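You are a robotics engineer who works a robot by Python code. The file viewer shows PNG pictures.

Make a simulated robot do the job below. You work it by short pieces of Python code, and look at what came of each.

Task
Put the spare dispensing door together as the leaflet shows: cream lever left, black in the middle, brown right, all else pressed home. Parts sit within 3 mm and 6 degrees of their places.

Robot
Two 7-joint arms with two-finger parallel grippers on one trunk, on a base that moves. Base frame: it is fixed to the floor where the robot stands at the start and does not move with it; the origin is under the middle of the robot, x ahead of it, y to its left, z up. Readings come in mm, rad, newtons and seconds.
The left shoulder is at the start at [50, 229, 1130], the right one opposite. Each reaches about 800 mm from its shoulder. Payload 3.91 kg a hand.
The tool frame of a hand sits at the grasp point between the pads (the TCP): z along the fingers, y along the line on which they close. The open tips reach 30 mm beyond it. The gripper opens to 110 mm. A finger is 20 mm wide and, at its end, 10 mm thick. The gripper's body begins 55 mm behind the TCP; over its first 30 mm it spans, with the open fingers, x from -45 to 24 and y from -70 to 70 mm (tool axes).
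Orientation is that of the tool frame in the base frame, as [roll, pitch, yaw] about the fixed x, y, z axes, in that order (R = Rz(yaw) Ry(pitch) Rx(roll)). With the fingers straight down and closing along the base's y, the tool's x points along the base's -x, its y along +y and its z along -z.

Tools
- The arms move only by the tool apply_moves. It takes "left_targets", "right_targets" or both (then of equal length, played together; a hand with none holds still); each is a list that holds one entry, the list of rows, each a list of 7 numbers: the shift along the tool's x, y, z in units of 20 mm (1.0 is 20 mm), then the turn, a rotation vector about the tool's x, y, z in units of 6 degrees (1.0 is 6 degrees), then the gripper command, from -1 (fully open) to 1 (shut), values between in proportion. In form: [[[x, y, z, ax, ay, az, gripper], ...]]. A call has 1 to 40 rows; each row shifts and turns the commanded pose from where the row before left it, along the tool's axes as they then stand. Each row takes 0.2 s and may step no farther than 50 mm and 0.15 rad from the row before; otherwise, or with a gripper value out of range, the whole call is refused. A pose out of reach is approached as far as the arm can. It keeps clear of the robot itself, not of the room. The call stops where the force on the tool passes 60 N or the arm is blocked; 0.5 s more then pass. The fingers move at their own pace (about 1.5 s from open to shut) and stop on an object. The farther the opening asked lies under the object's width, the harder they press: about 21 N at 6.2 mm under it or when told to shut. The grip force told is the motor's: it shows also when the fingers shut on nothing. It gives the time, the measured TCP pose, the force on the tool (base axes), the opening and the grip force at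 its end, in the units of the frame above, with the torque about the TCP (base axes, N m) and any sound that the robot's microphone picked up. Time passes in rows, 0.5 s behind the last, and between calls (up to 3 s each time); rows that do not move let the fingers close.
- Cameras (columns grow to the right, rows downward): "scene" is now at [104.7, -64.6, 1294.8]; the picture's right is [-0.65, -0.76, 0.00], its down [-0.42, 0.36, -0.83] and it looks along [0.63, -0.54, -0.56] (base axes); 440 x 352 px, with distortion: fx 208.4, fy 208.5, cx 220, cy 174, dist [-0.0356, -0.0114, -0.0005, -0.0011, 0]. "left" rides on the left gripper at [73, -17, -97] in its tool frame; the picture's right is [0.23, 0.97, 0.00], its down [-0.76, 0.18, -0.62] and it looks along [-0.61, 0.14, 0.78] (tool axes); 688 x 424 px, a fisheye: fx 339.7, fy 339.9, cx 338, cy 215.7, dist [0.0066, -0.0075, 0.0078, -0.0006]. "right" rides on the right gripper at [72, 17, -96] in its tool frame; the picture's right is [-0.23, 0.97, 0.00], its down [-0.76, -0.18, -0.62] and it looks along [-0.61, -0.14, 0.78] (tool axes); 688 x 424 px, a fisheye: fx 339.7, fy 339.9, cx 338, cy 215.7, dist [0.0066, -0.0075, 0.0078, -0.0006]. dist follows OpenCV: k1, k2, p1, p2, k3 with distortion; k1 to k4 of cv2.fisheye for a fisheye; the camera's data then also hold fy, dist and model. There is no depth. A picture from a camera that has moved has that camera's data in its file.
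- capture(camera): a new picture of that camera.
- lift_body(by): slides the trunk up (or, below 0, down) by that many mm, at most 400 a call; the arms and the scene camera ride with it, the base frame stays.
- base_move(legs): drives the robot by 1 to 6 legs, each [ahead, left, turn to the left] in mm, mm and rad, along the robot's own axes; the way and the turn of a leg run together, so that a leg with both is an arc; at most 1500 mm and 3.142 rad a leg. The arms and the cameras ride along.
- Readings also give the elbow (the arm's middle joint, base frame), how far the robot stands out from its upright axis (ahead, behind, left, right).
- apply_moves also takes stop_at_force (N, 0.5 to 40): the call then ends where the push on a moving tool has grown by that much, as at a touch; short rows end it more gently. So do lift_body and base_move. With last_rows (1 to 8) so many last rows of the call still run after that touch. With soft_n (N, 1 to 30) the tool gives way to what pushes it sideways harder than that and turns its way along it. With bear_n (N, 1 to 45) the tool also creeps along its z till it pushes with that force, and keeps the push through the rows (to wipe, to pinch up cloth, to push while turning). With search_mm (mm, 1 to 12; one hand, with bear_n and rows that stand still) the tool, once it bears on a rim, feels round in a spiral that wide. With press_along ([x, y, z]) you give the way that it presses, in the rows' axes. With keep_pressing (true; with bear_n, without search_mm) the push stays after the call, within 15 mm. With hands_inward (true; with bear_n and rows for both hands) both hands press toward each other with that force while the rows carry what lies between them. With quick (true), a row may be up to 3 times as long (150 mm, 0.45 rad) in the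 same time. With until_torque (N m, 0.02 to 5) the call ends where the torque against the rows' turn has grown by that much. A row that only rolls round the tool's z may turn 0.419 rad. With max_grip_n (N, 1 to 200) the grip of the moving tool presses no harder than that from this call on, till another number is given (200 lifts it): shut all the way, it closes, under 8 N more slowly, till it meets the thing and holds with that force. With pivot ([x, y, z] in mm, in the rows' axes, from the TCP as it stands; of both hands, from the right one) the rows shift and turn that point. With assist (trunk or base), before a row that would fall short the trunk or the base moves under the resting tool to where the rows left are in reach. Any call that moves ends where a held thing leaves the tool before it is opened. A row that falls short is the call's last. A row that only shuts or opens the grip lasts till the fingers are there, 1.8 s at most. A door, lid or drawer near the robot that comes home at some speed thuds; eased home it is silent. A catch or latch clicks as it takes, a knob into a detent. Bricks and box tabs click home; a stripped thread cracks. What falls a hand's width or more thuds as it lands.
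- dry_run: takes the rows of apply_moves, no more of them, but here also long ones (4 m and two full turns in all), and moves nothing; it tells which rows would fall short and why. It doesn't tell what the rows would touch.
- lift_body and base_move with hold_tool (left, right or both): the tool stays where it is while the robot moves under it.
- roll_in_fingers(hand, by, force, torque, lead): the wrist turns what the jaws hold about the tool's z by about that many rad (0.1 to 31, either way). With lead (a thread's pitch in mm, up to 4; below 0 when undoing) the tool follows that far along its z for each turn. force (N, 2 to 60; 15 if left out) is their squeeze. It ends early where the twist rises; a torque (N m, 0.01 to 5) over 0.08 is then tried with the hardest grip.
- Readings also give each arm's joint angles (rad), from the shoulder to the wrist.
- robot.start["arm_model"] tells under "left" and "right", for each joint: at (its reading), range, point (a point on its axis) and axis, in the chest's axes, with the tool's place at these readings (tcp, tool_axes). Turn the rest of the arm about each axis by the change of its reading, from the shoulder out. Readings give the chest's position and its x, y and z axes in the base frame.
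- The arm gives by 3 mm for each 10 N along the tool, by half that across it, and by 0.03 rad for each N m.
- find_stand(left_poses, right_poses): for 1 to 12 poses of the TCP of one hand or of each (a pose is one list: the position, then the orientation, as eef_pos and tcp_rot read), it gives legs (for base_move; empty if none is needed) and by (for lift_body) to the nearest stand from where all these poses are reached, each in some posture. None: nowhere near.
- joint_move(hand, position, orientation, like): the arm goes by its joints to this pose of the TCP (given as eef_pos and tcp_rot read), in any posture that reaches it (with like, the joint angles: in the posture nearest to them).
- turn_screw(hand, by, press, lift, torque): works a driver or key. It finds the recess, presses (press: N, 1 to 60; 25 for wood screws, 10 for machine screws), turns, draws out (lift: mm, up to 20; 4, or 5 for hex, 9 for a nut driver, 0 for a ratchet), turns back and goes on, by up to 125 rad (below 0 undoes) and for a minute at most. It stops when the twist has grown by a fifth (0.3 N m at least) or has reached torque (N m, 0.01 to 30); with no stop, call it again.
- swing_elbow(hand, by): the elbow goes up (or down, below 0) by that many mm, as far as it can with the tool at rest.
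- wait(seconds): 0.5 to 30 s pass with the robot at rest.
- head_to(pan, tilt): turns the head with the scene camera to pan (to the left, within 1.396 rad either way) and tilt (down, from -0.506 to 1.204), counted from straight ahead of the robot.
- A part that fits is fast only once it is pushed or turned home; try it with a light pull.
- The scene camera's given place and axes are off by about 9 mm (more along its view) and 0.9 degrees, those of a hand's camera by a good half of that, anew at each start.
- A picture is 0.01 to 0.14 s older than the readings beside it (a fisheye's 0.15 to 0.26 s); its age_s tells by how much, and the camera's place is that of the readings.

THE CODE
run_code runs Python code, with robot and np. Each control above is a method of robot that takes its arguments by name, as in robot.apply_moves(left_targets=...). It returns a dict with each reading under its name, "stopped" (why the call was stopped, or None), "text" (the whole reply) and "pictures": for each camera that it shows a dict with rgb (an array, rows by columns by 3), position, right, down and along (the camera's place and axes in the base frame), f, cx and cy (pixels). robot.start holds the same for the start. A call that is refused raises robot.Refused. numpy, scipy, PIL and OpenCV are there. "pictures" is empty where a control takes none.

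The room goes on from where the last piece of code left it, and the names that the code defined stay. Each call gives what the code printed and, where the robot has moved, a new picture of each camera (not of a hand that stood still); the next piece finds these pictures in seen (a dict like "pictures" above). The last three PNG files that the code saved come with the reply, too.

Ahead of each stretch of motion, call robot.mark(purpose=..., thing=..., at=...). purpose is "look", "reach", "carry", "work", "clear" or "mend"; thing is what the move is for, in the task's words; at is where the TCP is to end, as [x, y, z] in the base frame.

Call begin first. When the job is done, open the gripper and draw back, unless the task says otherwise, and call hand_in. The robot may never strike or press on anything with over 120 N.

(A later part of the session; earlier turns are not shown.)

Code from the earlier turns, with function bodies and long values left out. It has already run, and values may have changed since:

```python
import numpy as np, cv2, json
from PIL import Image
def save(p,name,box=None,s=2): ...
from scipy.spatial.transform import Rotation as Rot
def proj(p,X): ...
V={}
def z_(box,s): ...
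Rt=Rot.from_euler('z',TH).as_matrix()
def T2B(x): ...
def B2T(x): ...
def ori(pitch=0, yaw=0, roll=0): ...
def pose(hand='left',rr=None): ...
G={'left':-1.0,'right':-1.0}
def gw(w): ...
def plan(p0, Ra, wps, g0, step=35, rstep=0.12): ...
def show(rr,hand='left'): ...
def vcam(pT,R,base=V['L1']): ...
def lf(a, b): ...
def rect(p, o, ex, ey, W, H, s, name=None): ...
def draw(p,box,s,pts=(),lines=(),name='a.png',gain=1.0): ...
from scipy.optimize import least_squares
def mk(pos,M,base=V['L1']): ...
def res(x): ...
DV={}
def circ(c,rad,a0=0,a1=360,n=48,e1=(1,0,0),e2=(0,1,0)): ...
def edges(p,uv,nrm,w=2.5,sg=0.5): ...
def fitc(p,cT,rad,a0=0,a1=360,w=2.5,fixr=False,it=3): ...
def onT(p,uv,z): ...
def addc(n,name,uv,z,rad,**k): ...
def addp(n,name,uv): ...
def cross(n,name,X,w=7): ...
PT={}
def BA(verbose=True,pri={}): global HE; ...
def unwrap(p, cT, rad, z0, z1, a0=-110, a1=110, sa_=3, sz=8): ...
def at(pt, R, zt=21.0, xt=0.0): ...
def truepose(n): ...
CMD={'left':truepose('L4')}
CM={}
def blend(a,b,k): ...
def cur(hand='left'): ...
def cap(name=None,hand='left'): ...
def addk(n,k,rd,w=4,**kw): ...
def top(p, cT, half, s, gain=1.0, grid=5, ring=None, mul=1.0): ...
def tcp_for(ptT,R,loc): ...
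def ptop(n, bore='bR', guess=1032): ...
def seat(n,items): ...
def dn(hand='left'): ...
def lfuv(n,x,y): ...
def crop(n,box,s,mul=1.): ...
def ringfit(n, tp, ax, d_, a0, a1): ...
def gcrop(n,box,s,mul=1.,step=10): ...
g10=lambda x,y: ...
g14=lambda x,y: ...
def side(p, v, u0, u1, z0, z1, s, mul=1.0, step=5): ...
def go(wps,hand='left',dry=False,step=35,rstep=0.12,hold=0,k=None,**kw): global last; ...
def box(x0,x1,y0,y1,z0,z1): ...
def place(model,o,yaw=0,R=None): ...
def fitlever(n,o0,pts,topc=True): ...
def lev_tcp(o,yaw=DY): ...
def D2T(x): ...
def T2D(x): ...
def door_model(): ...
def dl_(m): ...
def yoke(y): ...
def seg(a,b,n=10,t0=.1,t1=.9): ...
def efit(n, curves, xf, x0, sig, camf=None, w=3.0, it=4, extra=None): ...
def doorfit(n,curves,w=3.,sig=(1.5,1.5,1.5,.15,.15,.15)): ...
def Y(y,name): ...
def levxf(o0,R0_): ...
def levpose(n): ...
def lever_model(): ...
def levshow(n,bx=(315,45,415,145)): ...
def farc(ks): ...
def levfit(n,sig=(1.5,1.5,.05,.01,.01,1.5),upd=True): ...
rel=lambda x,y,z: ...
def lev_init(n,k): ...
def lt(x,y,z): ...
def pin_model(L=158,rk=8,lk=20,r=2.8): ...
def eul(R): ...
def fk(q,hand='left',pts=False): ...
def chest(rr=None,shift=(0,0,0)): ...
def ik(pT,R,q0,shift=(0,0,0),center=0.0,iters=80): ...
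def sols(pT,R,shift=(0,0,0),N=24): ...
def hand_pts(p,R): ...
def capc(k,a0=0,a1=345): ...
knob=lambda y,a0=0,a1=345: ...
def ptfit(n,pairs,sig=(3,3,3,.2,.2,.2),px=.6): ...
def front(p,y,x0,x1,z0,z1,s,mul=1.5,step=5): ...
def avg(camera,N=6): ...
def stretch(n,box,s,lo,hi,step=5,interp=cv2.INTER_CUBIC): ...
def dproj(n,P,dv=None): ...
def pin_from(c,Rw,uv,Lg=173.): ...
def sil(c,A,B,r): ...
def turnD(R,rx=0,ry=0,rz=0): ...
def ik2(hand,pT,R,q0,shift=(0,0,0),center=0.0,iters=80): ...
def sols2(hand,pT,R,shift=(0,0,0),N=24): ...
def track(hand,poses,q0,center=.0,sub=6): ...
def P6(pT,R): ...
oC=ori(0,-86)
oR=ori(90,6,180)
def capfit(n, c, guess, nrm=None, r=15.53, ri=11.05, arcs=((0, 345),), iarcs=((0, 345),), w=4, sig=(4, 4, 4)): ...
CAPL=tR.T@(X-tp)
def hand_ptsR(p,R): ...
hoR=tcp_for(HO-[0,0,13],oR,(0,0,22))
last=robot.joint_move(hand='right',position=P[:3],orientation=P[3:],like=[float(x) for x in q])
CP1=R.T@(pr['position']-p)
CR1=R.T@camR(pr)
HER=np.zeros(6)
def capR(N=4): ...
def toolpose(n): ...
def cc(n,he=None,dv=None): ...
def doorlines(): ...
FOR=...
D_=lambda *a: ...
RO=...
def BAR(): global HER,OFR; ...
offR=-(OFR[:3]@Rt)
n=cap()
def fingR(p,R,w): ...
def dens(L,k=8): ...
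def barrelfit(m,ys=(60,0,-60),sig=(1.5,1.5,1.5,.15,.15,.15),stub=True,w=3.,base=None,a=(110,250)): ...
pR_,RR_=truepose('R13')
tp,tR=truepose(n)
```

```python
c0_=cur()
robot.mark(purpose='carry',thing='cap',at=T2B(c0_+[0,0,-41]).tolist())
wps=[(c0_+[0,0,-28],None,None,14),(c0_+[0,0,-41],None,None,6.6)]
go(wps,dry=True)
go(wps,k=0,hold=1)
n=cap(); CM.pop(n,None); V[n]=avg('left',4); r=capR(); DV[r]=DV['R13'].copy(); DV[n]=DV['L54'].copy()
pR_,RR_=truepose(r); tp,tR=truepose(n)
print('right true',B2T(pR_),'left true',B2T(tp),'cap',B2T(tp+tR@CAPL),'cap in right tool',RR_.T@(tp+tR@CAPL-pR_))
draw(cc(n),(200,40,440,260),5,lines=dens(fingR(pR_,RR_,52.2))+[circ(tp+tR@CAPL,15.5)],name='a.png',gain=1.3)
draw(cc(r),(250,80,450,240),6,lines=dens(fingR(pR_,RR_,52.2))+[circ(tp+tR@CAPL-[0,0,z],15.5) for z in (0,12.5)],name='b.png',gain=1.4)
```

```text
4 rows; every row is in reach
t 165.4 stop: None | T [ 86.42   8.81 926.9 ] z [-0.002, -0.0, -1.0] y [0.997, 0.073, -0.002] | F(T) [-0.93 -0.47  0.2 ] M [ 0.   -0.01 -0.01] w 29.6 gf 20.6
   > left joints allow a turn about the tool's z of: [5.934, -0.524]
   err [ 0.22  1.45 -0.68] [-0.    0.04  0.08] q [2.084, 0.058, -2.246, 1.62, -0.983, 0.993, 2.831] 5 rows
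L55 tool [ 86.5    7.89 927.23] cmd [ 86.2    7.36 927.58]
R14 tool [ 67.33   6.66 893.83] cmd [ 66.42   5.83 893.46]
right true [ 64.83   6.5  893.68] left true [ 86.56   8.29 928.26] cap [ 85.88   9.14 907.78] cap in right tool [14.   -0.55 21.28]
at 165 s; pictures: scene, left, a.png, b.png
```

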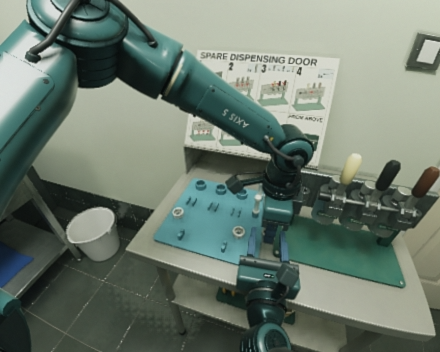

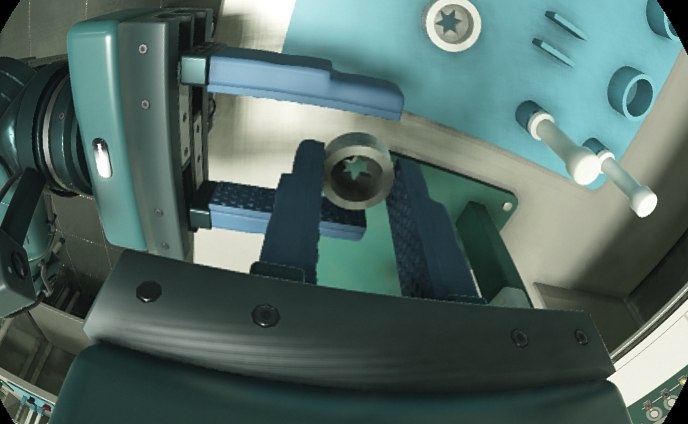

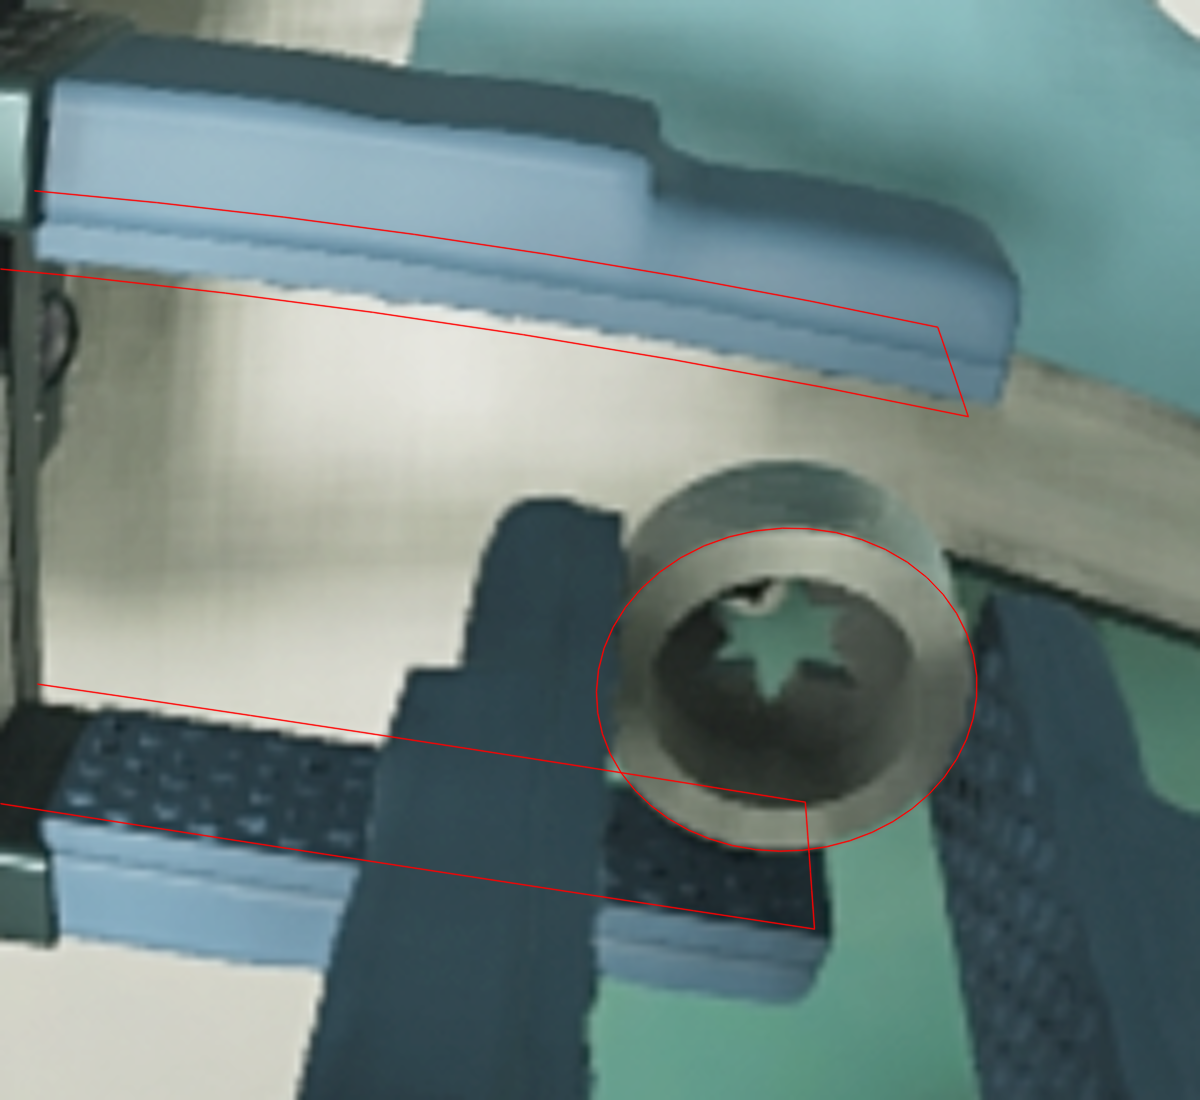

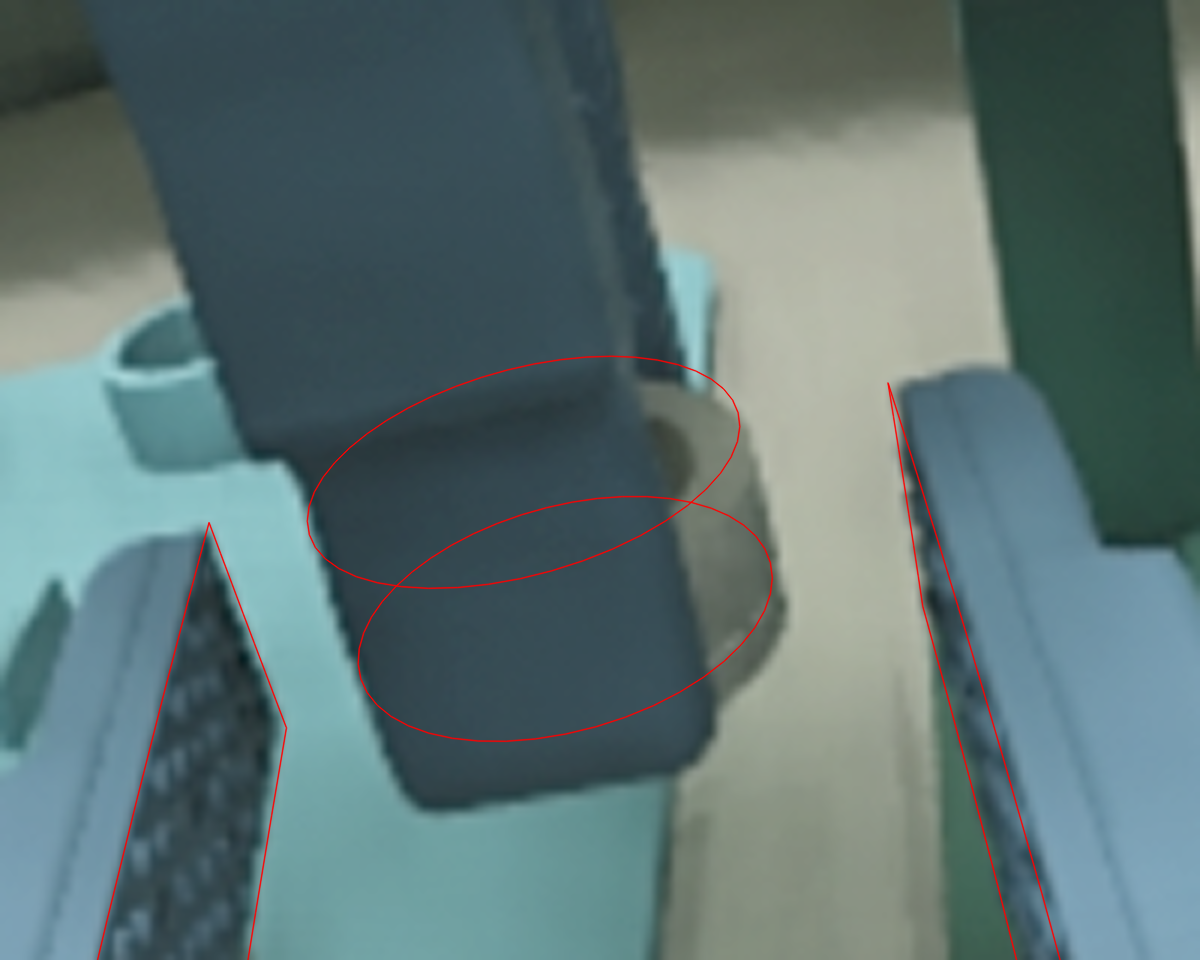

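```python
robot.mark(purpose='reach',thing='cap',at=CMD['right'][0].tolist())
go([(None,None,1.0)],hand='right',k=0); show(last,'left')
assert 27<last['right_gripper_width']<32
HL0=cur('left').copy(); HR0=cur('right').copy(); HLread=B2T(pose('left')[0]); HRread=B2T(pose('right')[0])
c0_=cur()
robot.mark(purpose='clear',thing='cap',at=T2B(c0_+[2,6,40]).tolist())
go([(None,None,gw(44)),(c0_+[0,0,16],None,None,8),(c0_+[2,6,40],None,None,14)],k=0); show(last,'right')
r=capR(); DV[r]=DV['R13'].copy(); pR_,RR_=truepose(r)
X,L=capfit(r,cc(r),pR_+RR_@[13.5,0,19.]); CAPR=RR_.T@(X-pR_); print('cap in right tool',CAPR)
draw(cc(r),(250,80,450,240),6,lines=dens(fingR(pR_,RR_,31))+L,name='b.png',gain=1.2)
```

```text
t 166.2 stop: None | T [ 66.88   6.17 893.5 ] z [0.994, 0.105, 0.006] y [0.105, -0.994, 0.001] | F(T) [ 0.17 -0.38  0.5 ] M [ 0.04  0.02 -0.04] w 29.9 gf 20.7
   > right joints allow a turn about the tool's z of: [0.175, -5.061]
   err [0.45 0.34 0.04] [-0.08 -0.41  0.04] q [0.075, 0.213, -1.018, 2.005, 1.936, 1.005, 1.23] 1 rows
t 166.2 stop: None | T [ 86.46   9.13 926.8 ] z [-0.002, -0.0, -1.0] y [0.997, 0.075, -0.002] | F(T) [-0.8   0.46 -0.1 ] M [ 0.03 -0.03  0.03] w 29.6 gf 21.3
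   > right joints allow a turn about the tool's z of: [0.175, -5.061]
t 167.9 stop: None | T [ 86.47  11.87 969.4 ] z [-0.001, -0.002, -1.0] y [0.997, 0.075, -0.002] | F(T) [-0.03  0.71  1.  ] M [ 0.   -0.02  0.01] w 43.6 gf 0.0
   > left joints allow a turn about the tool's z of: [5.934, -0.524]
   err [-1.72 -1.49  1.82] [-0.12  0.03  0.2 ] q [2.15, 0.098, -2.199, 1.621, -0.934, 1.075, 2.798] 5 rows
t 167.9 stop: None | T [ 66.74   6.35 893.4 ] z [0.994, 0.106, 0.006] y [0.106, -0.994, 0.002] | F(T) [ 0.42 -0.63 -0.3 ] M [-0.   -0.03 -0.02] w 29.9 gf 21.2
   > left joints allow a turn about the tool's z of: [5.934, -0.524]
R15 tool [ 67.71   6.36 893.03] cmd [ 66.42   5.83 893.46]
R15 efit [ 1.68 -0.07 -1.19] res [-0.0, 0.1]
cap in right tool [12.29 -0.05 20.66]
at 168 s; pictures: scene, right, left, b.png
```

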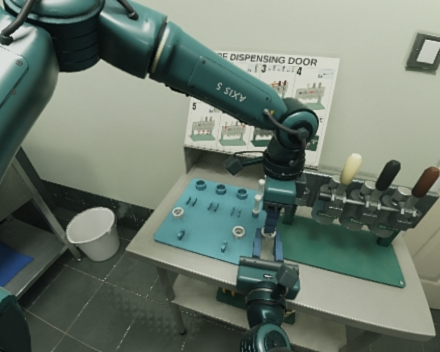

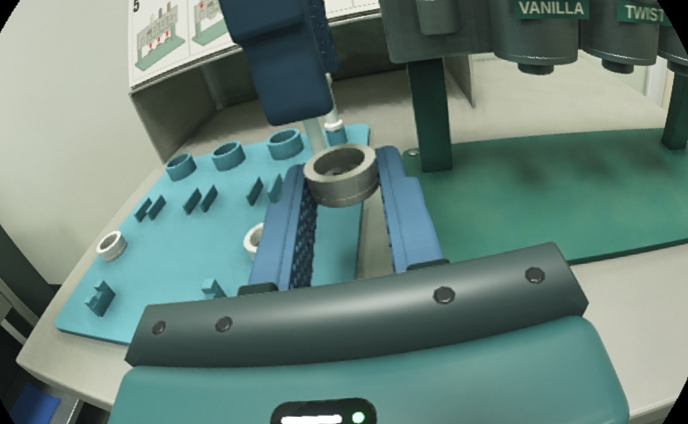

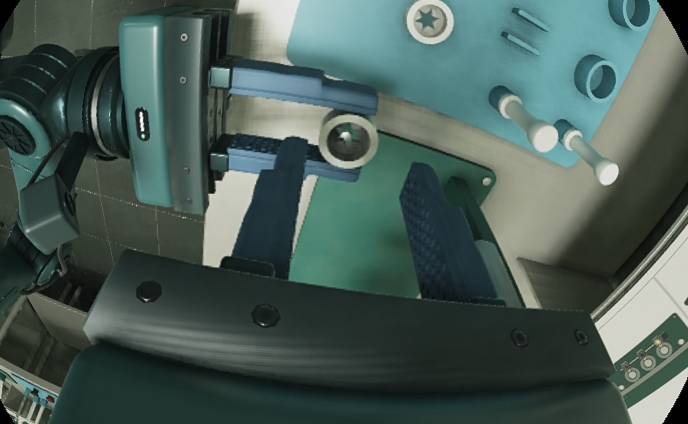

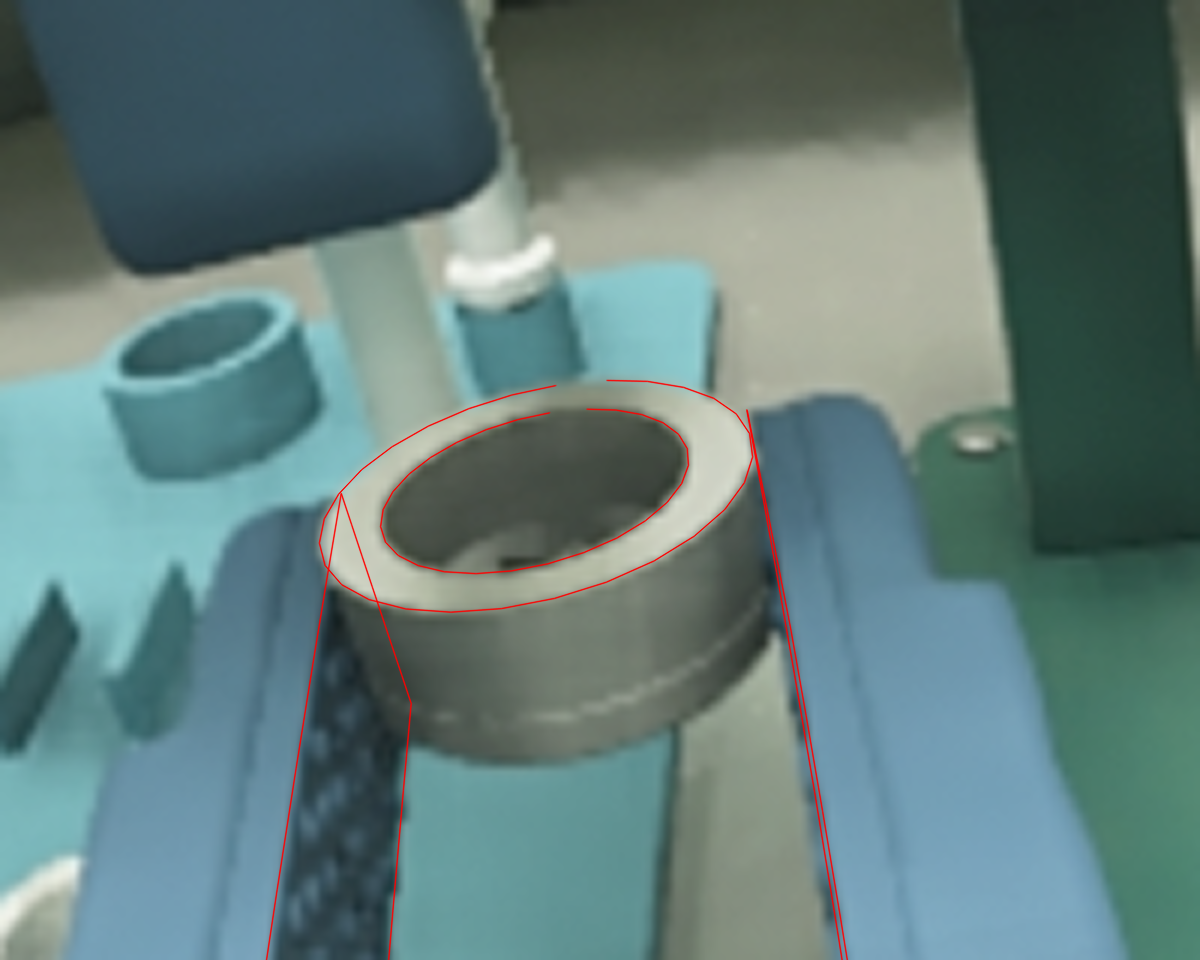

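```python
def go2(wl,wr,dry=False,step=30,rstep=.12,hold=1,k=.3,**kw):
    global last
    P_={}
    for h,w in (('left',wl),('right',wr)):
        p0,Ra=CMD[h]; w=[(T2B(a[0]) if a[0] is not None else p0,)+tuple(a[1:]) for a in w]
        P_[h]=plan(p0,Ra,w,G[h],step,rstep)
    N=max(len(P_[h][0]) for h in P_)+hold
    T_={h+'_targets':[P_[h][0]+[[0,0,0,0,0,0,P_[h][3]]]*(N-len(P_[h][0]))] for h in P_}
    if dry: d=robot.dry_run(**T_); print(N,'rows',[len(P_[h][0]) for h in P_],d['text']); return d
    last=robot.apply_moves(**T_,**kw)
    for h in P_:
        _,p,R,g=P_[h]; G[h]=g; show(last,h); pm,Rm=pose(h); print('   err',(pm-p)@Rt,np.degrees(Rot.from_matrix(Rm@R.T).as_rotvec()@Rt),'q',last[h+'_joint angles'])
        CMD[h]=(pm,R) if last['stopped'] else blend((p,R),(pm,Rm),k)
    return last
def under(y,zD=-91.): return tcp_for(D2T((0,y,zD)),oR,CAPR)+offR
tg=under(-60); print(tg)
hv=PT['cap2']+[0,0,48]
wr=[((80,-60,894),None,None),((98,-150,895),None,None),((110,tg[1]+18,tg[2]),None,None),(tg+[-8,1,0],None,None,14),(tg,None,None,5)]
wl=[((100,45,955),oC,gw(44),18),(hv+[-2,-4,22],None,None,16),(hv,None,None,8)]
robot.mark(purpose='carry',thing='cap',at=T2B(tg).tolist())
go2(wl,wr,dry=True); go2(wl,wr)
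r=capR(); DV[r]=OFR.copy(); pR_,RR_=truepose(r)
draw(cc(r),(180,20,520,230),4,lines=doorlines()+[circ(pR_+RR_@CAPR,rr) for rr in (15.5,11)],name='b.png',gain=1.5)
Image.fromarray(gcrop(r,(250,60,450,220),6,1.5)).save('a.png')
```

```text
[ 131.99 -224.89  895.93]
14 rows [10, 13] every row is in reach
t 170.8 stop: None | T [120.37  78.62 887.6 ] z [-0.002, -0.0, -1.0] y [0.997, 0.075, -0.002] | F(T) [-0.01 -0.51  1.1 ] M [-0.03  0.03 -0.02] w 43.6 gf 0.1
   > left joints allow a turn about the tool's z of: [5.76, -0.349]
   > right joints allow a turn about the tool's z of: [2.443, -5.061]
   err [ 0.53 -1.49 -0.88] [-0.01  0.09  0.31] q [2.002, 0.201, -2.342, 1.604, -1.065, 0.944, 2.697]
t 170.8 stop: None | T [ 132.44 -225.13  896.  ] z [0.994, 0.109, 0.006] y [0.109, -0.994, 0.002] | F(T) [ 0.78 -0.37 -0.9 ] M [0.01 0.   0.01] w 29.9 gf 21.6
   > left joints allow a turn about the tool's z of: [5.76, -0.349]
   > right joints allow a turn about the tool's z of: [2.443, -5.061]
   err [ 0.46 -0.24  0.07] [-0.11 -0.4   0.27] q [0.005, 0.859, -0.602, 2.11, 2.206, 0.691, 1.621]
R16 tool [ 132.58 -225.18  896.74] cmd [ 132.12 -224.96  895.95]
at 171 s; pictures: scene, right, left, b.png, a.png
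```

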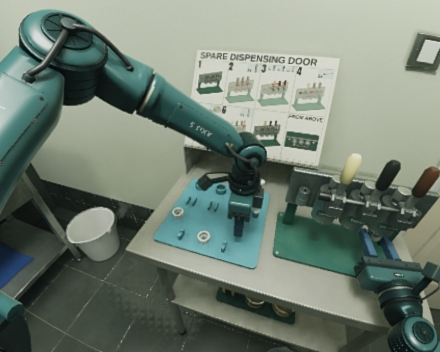

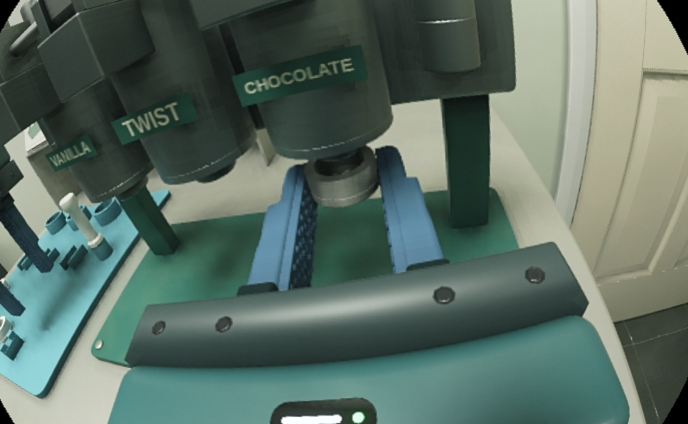

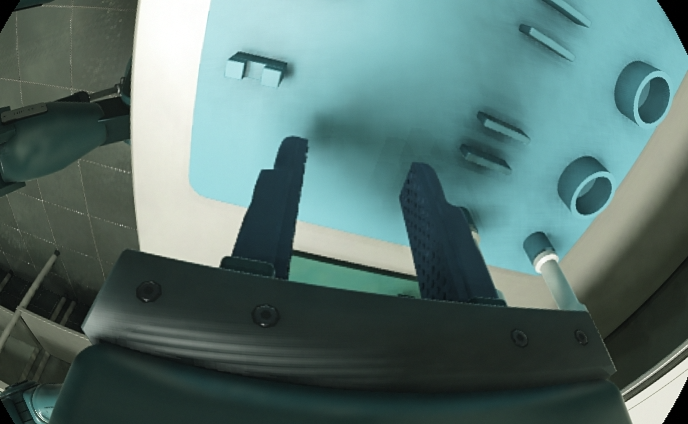

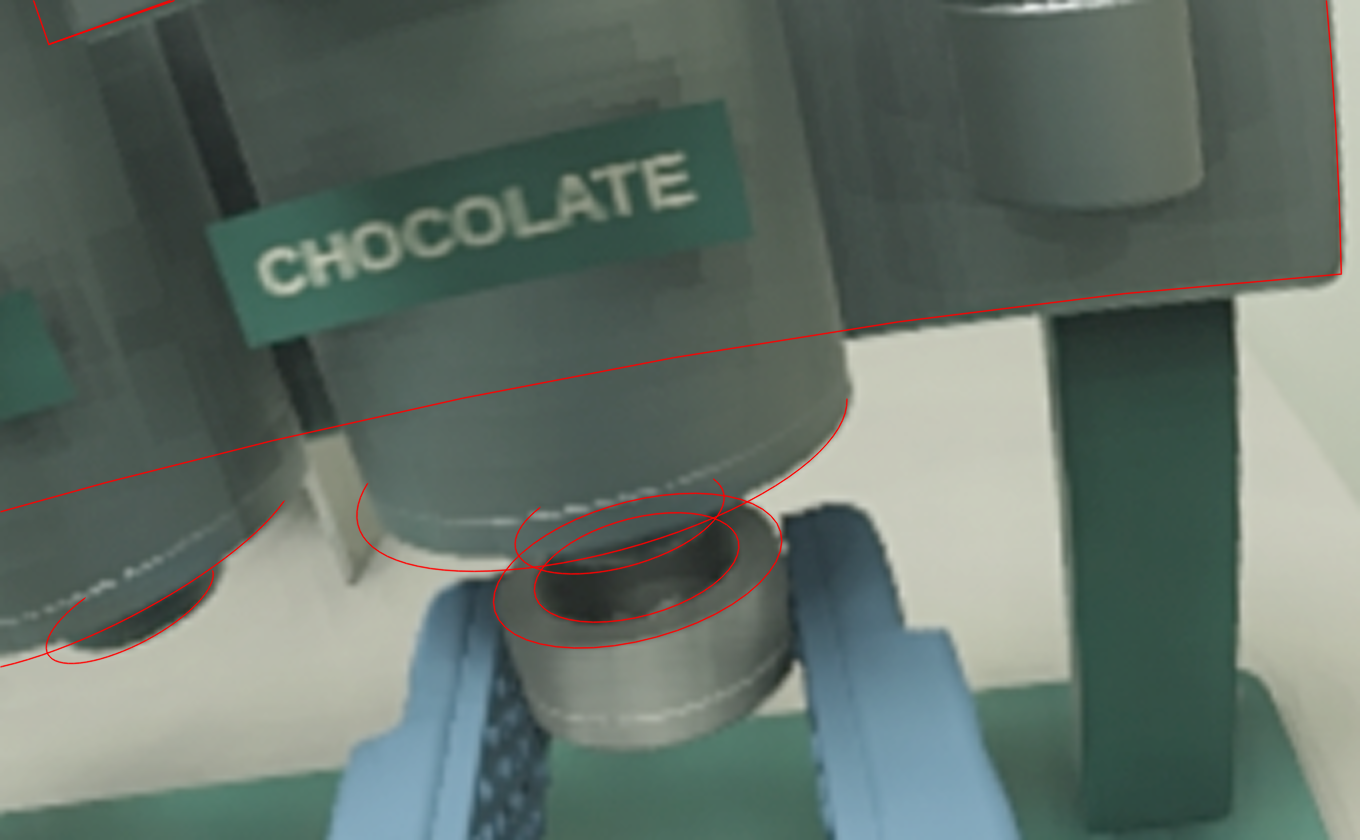

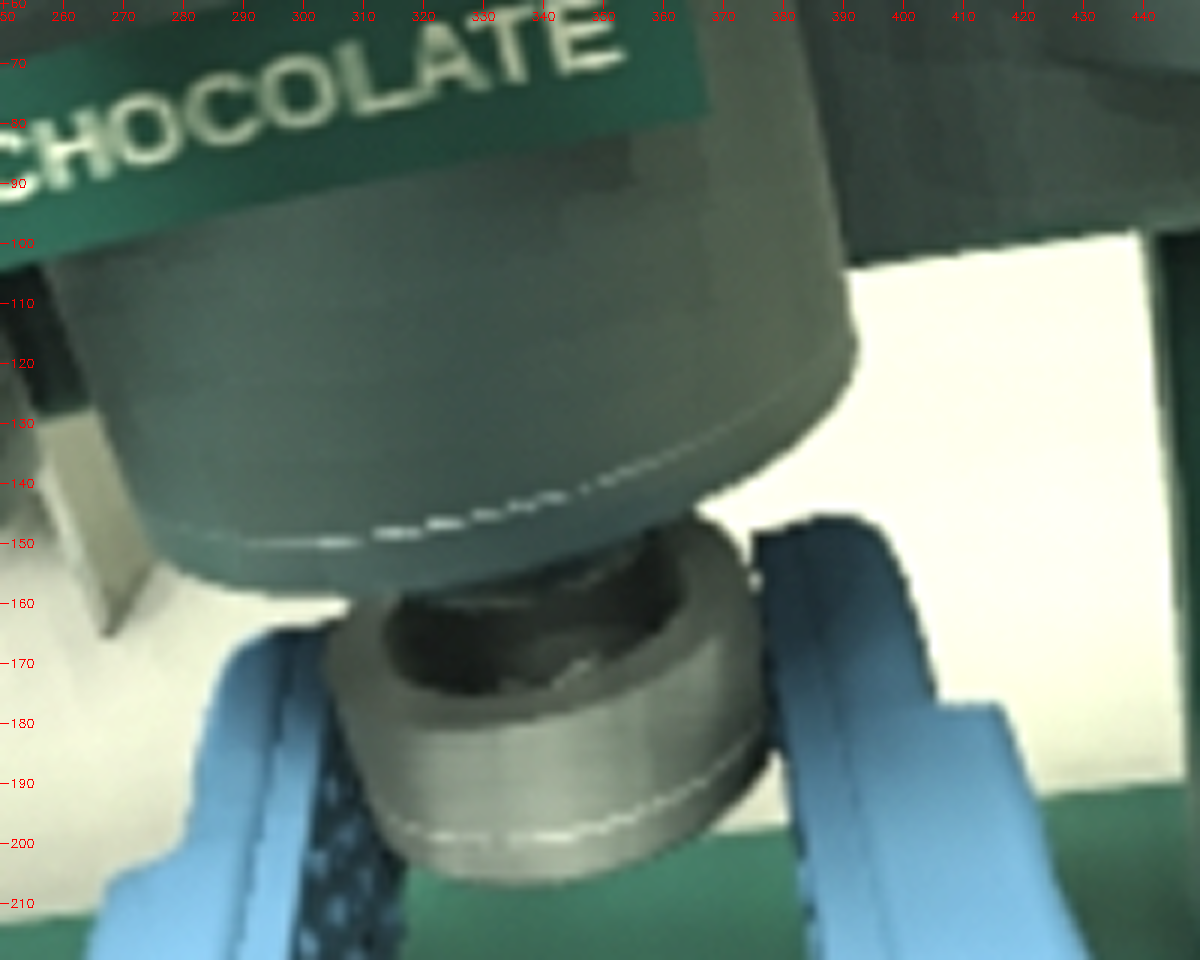

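```python
print(last['text'][-400:])
V['S2']=avg('scene',6); Image.fromarray(gcrop('S2',(140,160,290,280),8,1.)).save('s.png')
def vsil(c,cD,rad,z0,z1,sides=(-1,1),n=10):
    o=T2D(B2T(c['position']))[:2]-np.array(cD,float); d=np.linalg.norm(o); a=np.arctan2(o[1],o[0]); b=np.arccos(rad/d)
    return [seg(np.r_[np.array(cD)+rad*np.array([np.cos(a+s*b),np.sin(a+s*b)]),z0],np.r_[np.array(cD)+rad*np.array([np.cos(a+s*b),np.sin(a+s*b)]),z1],n,0,1) for s in sides]
def varc(c,cD,rad,z,half=60,n=14,off=0):
    o=T2D(B2T(c['position']))[:2]-np.array(cD,float); a=np.degrees(np.arctan2(o[1],o[0]))+off
    return circ(np.r_[cD,z],rad,a-half,a+half,n)
Image.fromarray(stretch(r,(0,0,540,260),2.5,(10,10,10),(130,140,130),step=20) if False else gcrop(r,(0,0,460,260),3,1.9,20)).save('a.png')
Image.fromarray(np.vstack([gcrop('R12',(280,40,500,110),6,1.7),gcrop('R13',(468,10,688,80),6,1.7)])).save('b.png')
```

```text
s allow a turn about the tool's z of: [5.76, -0.349]
right joints allow a turn about the tool's z of: [2.443, -5.061]
trunk travel left (down, up): [-351.0, 152.0]
robot x, y, heading: [70.5, -469.9, -0.168]
stands out: [527.0, 295.0, 344.0, 530.0]
chest position: [71.2, -469.7, 1130.9]
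chest axes: [[0.986, -0.1668, -0.0001], [0.1668, 0.986, 0.0], [0.0001, 0.0, 1.0]]
head pan, tilt: [0.302, 0.651]
at 171 s; pictures: s.png, a.png, b.png
```

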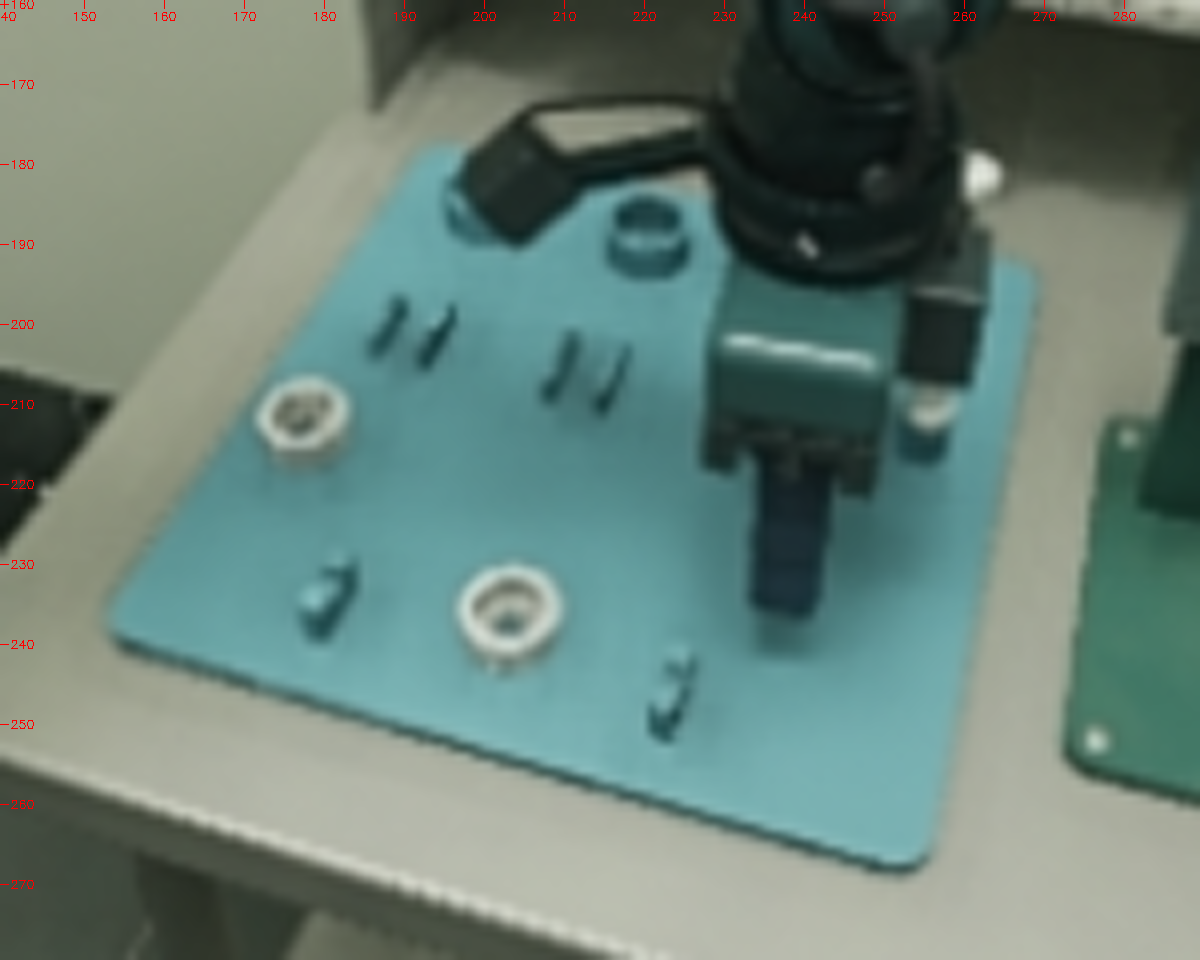

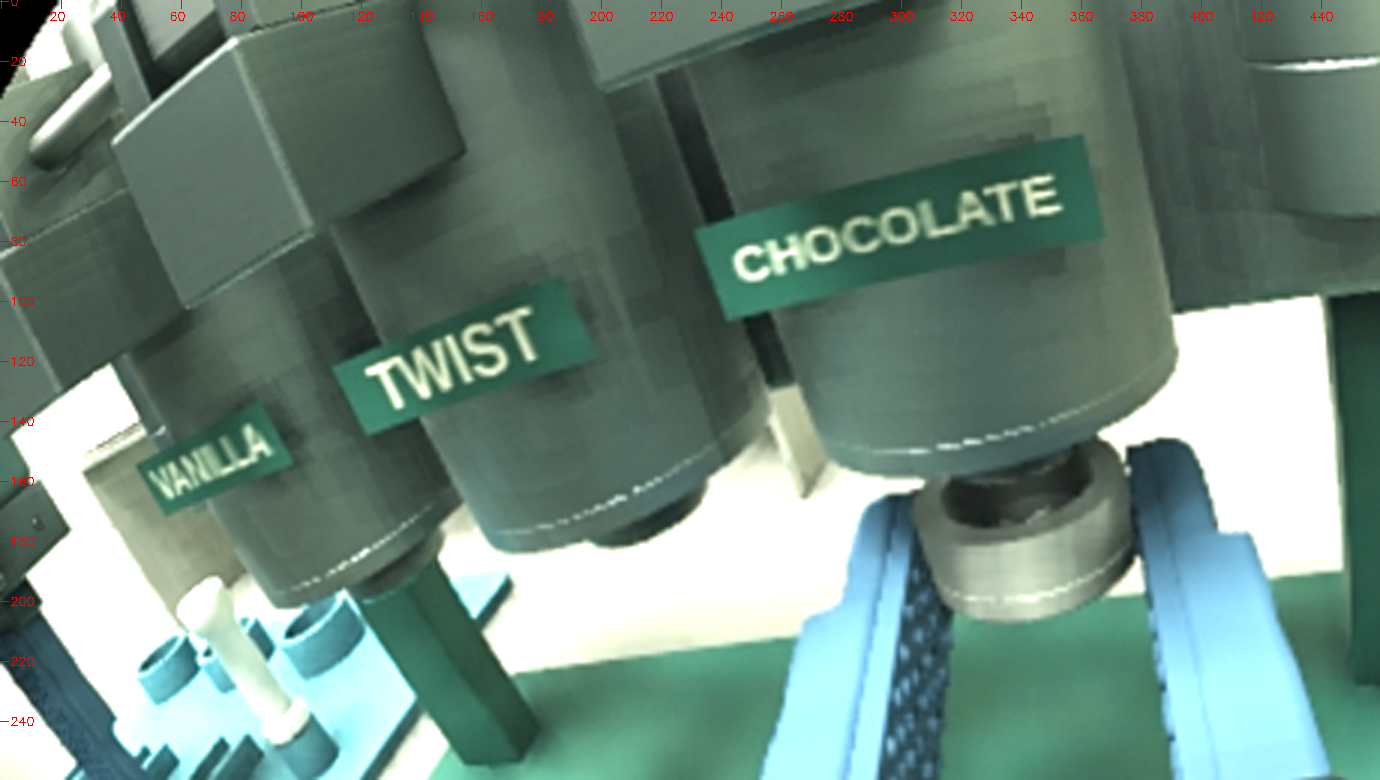

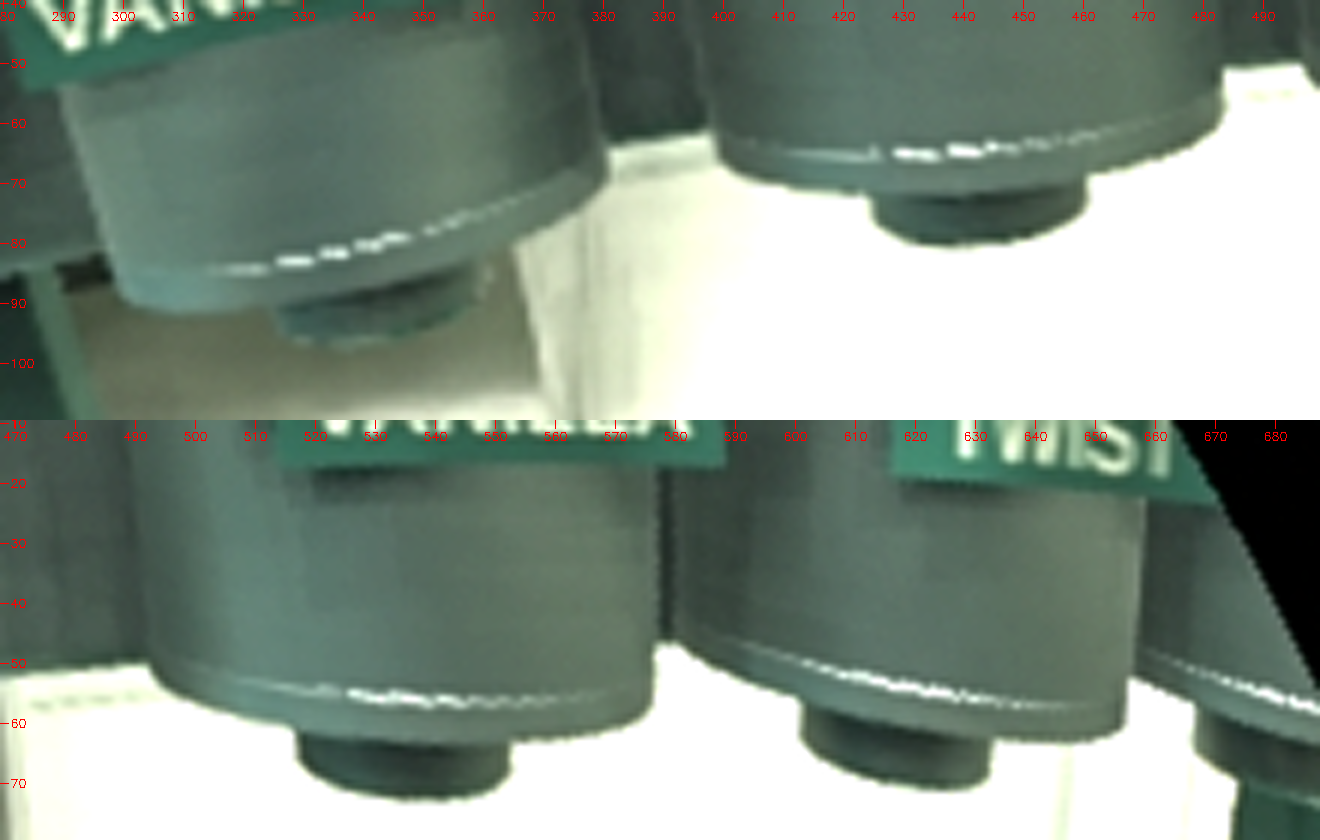

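```python
GE=np.array([25.,-75.,10.9,-84.,0.,0.])  # barrel radius, barrel bottom, stub radius, stub bottom, dx of barrels, dy
def curves_for(m,c,g,spec):
    out=[]
    for kind,y,a in spec:
        cD=(g[4],y+g[5])
        if kind=='arc': out.append(varc(c,cD,g[0]-1.,g[1],half=a[0],off=a[1]))
        if kind=='stub': out.append(varc(c,cD,g[2]-.5,g[3],half=a[0],off=a[1],n=10))
        if kind=='sil': out+=vsil(c,cD,g[0],a[1],a[2],sides=(a[0],),n=8)
        if kind=='ssil': out+=vsil(c,cD,g[2],a[1],a[2],sides=(a[0],),n=3)
    return out
# side +1 is toward the picture's right
SP={'R11':[('arc',-60,(18,58)),('arc',-60,(22,-48)),('stub',-60,(65,0)),('sil',-60,(1,-45,-72)),('arc',0,(22,-48)),('arc',0,(15,58)),('stub',0,(60,0)),('sil',0,(1,-50,-72)),('arc',60,(20,-50))],
    'R12':[('arc',60,(20,-52)),('arc',60,(20,52)),('stub',60,(60,0)),('sil',60,(-1,-58,-72)),('arc',0,(20,-52)),('arc',0,(20,52)),('stub',0,(68,0)),('sil',0,(1,-55,-72)),('arc',-60,(20,-52)),('arc',-60,(15,48)),('stub',-60,(68,0))],
    'R13':[('arc',60,(20,-52)),('arc',60,(20,52)),('stub',60,(68,0)),('ssil',60,(1,-80.5,-82.5)),('ssil',60,(-1,-80.5,-82.5)),('sil',60,(1,-56,-72)),('arc',0,(20,-52)),('arc',0,(20,52)),('stub',0,(68,0)),('ssil',0,(1,-80.5,-82.5)),('ssil',0,(-1,-80.5,-82.5))],
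    'R16':[('arc',-60,(20,-48)),('arc',-60,(18,52)),('sil',-60,(1,-25,-71)),('sil',-60,(-1,-58,-71)),('arc',0,(20,-48)),('arc',0,(15,55)),('stub',0,(45,0)),('arc',60,(20,-48))]}
RO['R12']=[(PT['scrFR'],(654,222)),(PT['cap2'],(152.3,242.3)),(PT['cap3'],(62,245))]
RO['R13']=[(PT['cap3'],(110,242.3))]
RO['R16']=[(D_(-49,12,0),(37,48)),(D_(-49,-12,0),(78,12)),(D_(-49,-12,-22),(104,76.5)),(D_(-49,12,-22),(61.5,102)),(D_(-49,-48,-22),(201.5,30.5)),(PT['scrFL'],(99.5,344.5))]
def MV(views,w=5,free=True,it=5,gs=(.15,1.5,.4,1.5,.5,.5)):
    global HER,GE,OFR
    h0,g0,o0=HER.copy(),GE.copy(),OFR.copy(); k_=1 if free else 1e-3
    x=np.r_[HER,GE,OFR,np.concatenate([DV.get(v,OFR)-OFR for v in views])]
    for i in range(it):
        E={}
        for j,v in enumerate(views):
            c=cc(v,x[:6],x[12:18]+x[18+6*j:24+6*j]); e_,n_,w_=[],[],[]
            for cv in curves_for(v,c,x[6:12],SP.get(v,[])):
                uv=proj(c,T2B(D2T(cv))); tg=np.gradient(uv,axis=0); nr=np.stack([tg[:,1],-tg[:,0]],1); nr/=np.linalg.norm(nr,axis=1)[:,None]
                e,m=edges(V[v],uv,nr,max(1.3,w*.65**i)); e_.append(e); n_.append(nr); w_.append(np.clip(m/15,0,1)*np.sqrt(min(1,6/len(cv))))
            E[v]=(e_,n_,w_)
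        def f(x,pr=False):
            he,g,of=x[:6],x[6:12],x[12:18]
            q=mk(CP1+he[:3],Rot.from_rotvec(np.radians(he[3:6])).as_matrix()@CR1,V['R10'])
            out=[(np.array([proj(q,A)-uv for A,uv in FOR])).ravel()/.7,(he-h0)/(k_*np.array([3,3,3,.3,.3,.3])),(g-g0)/(k_*np.array(gs)),(of-o0)/(k_*np.array([3,3,3,.3,.3,.3]))]
            for j,v in enumerate(views):
                dv=x[18+6*j:24+6*j]; c=cc(v,he,of+dv); out+=[dv[:3]/1.2,dv[3:]/.2]; e_,n_,w_=E[v]; rs=[]
                for cv,e,nr,ww in zip(curves_for(v,c,g,SP.get(v,[])),e_,n_,w_):
                    d=((proj(c,T2B(D2T(cv)))-e)*nr).sum(1); out.append(ww*d/.35); rs.append(round(float(np.median(d)),1))
                ee=np.zeros((0,2))
                if RO.get(v): ee=proj(c,T2B([PT[a] if isinstance(a,str) else a for a,b in RO[v]]))-np.array([b for a,b in RO[v]]); out.append(ee.ravel()/1.)
                if pr: print(v,dv.round(2),rs,ee.round(1).tolist())
            return np.concatenate(out)
        s_=least_squares(f,x,loss='soft_l1',f_scale=1.5,max_nfev=12); x=s_.x
    f(x,True); HER,GE,OFR=x[:6].copy(),x[6:12].copy(),x[12:18].copy()
    for j,v in enumerate(views): DV[v]=OFR+x[18+6*j:24+6*j]
    print('HER',HER,'GE',GE,'OFR',OFR)
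DV['R16']=OFR+np.r_[Rt@[0,1.5,-1],0,0,0]
MV(['R10','R11','R12','R13','R16'])
c=cc(r); pR_,RR_=truepose(r)
X,L=capfit(r,c,pR_+RR_@CAPR,arcs=((100,300),),iarcs=((100,290),),w=3,sig=(1,1,1)); print('cap D (this view)',T2D(B2T(X)),RR_.T@(X-pR_))
p15,R15=truepose('R15'); X15,_=capfit('R15',cc('R15'),p15+R15@CAPR); CAPR=R15.T@(X15-p15); print('CAPR',CAPR,'cap D',T2D(B2T(pR_+RR_@CAPR)))
draw(c,(180,20,520,230),4,lines=[T2B(D2T(a)) for a in curves_for(r,c,GE,SP[r])]+L+[T2B(D2T(circ((GE[4],-60+GE[5],GE[3]),GE[2]-.5)))],name='b.png',gain=1.5)
```

```text
R10 [-0.4  -0.7  -0.24  0.04  0.08  0.07] [] [[0.7, 0.4], [-0.3, 0.1], [-0.8, -0.3], [-0.2, 1.0], [-0.6, -0.7], [-0.2, -0.3], [-1.0, 0.8], [0.9, 0.4], [2.0, -1.5], [-0.2, -0.7], [-2.3, 1.1], [-0.1, 0.6], [2.7, -1.2], [-1.0, -1.1], [1.2, 0.4], [0.2, 0.0], [0.1, 1.1]]
R11 [ 1.38  0.05 -0.13  0.09 -0.22 -0.06] [0.1, 0.0, -0.0, 0.0, -0.3, -0.1, 0.4, 0.0, -0.1] [[0.3, 0.7], [-0.4, -0.5], [-0.5, -0.4], [0.2, -0.2], [-0.7, -0.1], [-1.1, 0.1], [1.2, 1.2], [0.3, 1.0], [-0.1, -2.1], [-0.1, 0.9], [0.3, 0.9], [0.5, 0.3]]
R12 [ 0.3   1.05  0.15 -0.   -0.02  0.04] [0.1, -0.0, -0.9, -0.0, -0.1, 0.1, -0.0, 0.3, -0.1, 0.2, 0.0] [[-0.1, 0.3], [-0.3, -0.9], [-0.9, -0.9]]
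R13 [ 0.38 -0.66 -0.06 -0.02  0.07 -0.03] [-0.1, 0.0, 0.1, 0.0, 0.1, -0.1, -0.2, -0.1, 0.2, -0.0, 0.2] [[-2.1, -0.6]]
R16 [-2.25  0.43  0.35 -0.14  0.06 -0.03] [0.2, -0.1, 0.2, -0.4, 0.1, 0.0, -0.2, 0.0] [[0.5, -2.7], [-0.3, -0.5], [0.5, 0.8], [1.5, 0.4], [-0.6, 0.2], [-0.8, -0.3]]
HER [ 8.63 -1.17 -7.63  0.18 -0.03  0.3 ] GE [ 25.1  -75.24  10.81 -84.51   0.06  -0.05] OFR [-3.34  1.24  0.08  0.24 -0.31  0.06]
R16 efit [ 0.21 -0.02 -0.04] res [-0.3, -0.0]
cap D (this view) [ -1.97 -59.72 -89.25] [12.24 -0.04 20.87]
R15 efit [ 0.18  0.02 -0.05] res [-0.0, 0.1]
CAPR [12.24 -0.08 20.83] cap D [ -2.01 -59.68 -89.26]
at 171 s; pictures: b.png
```

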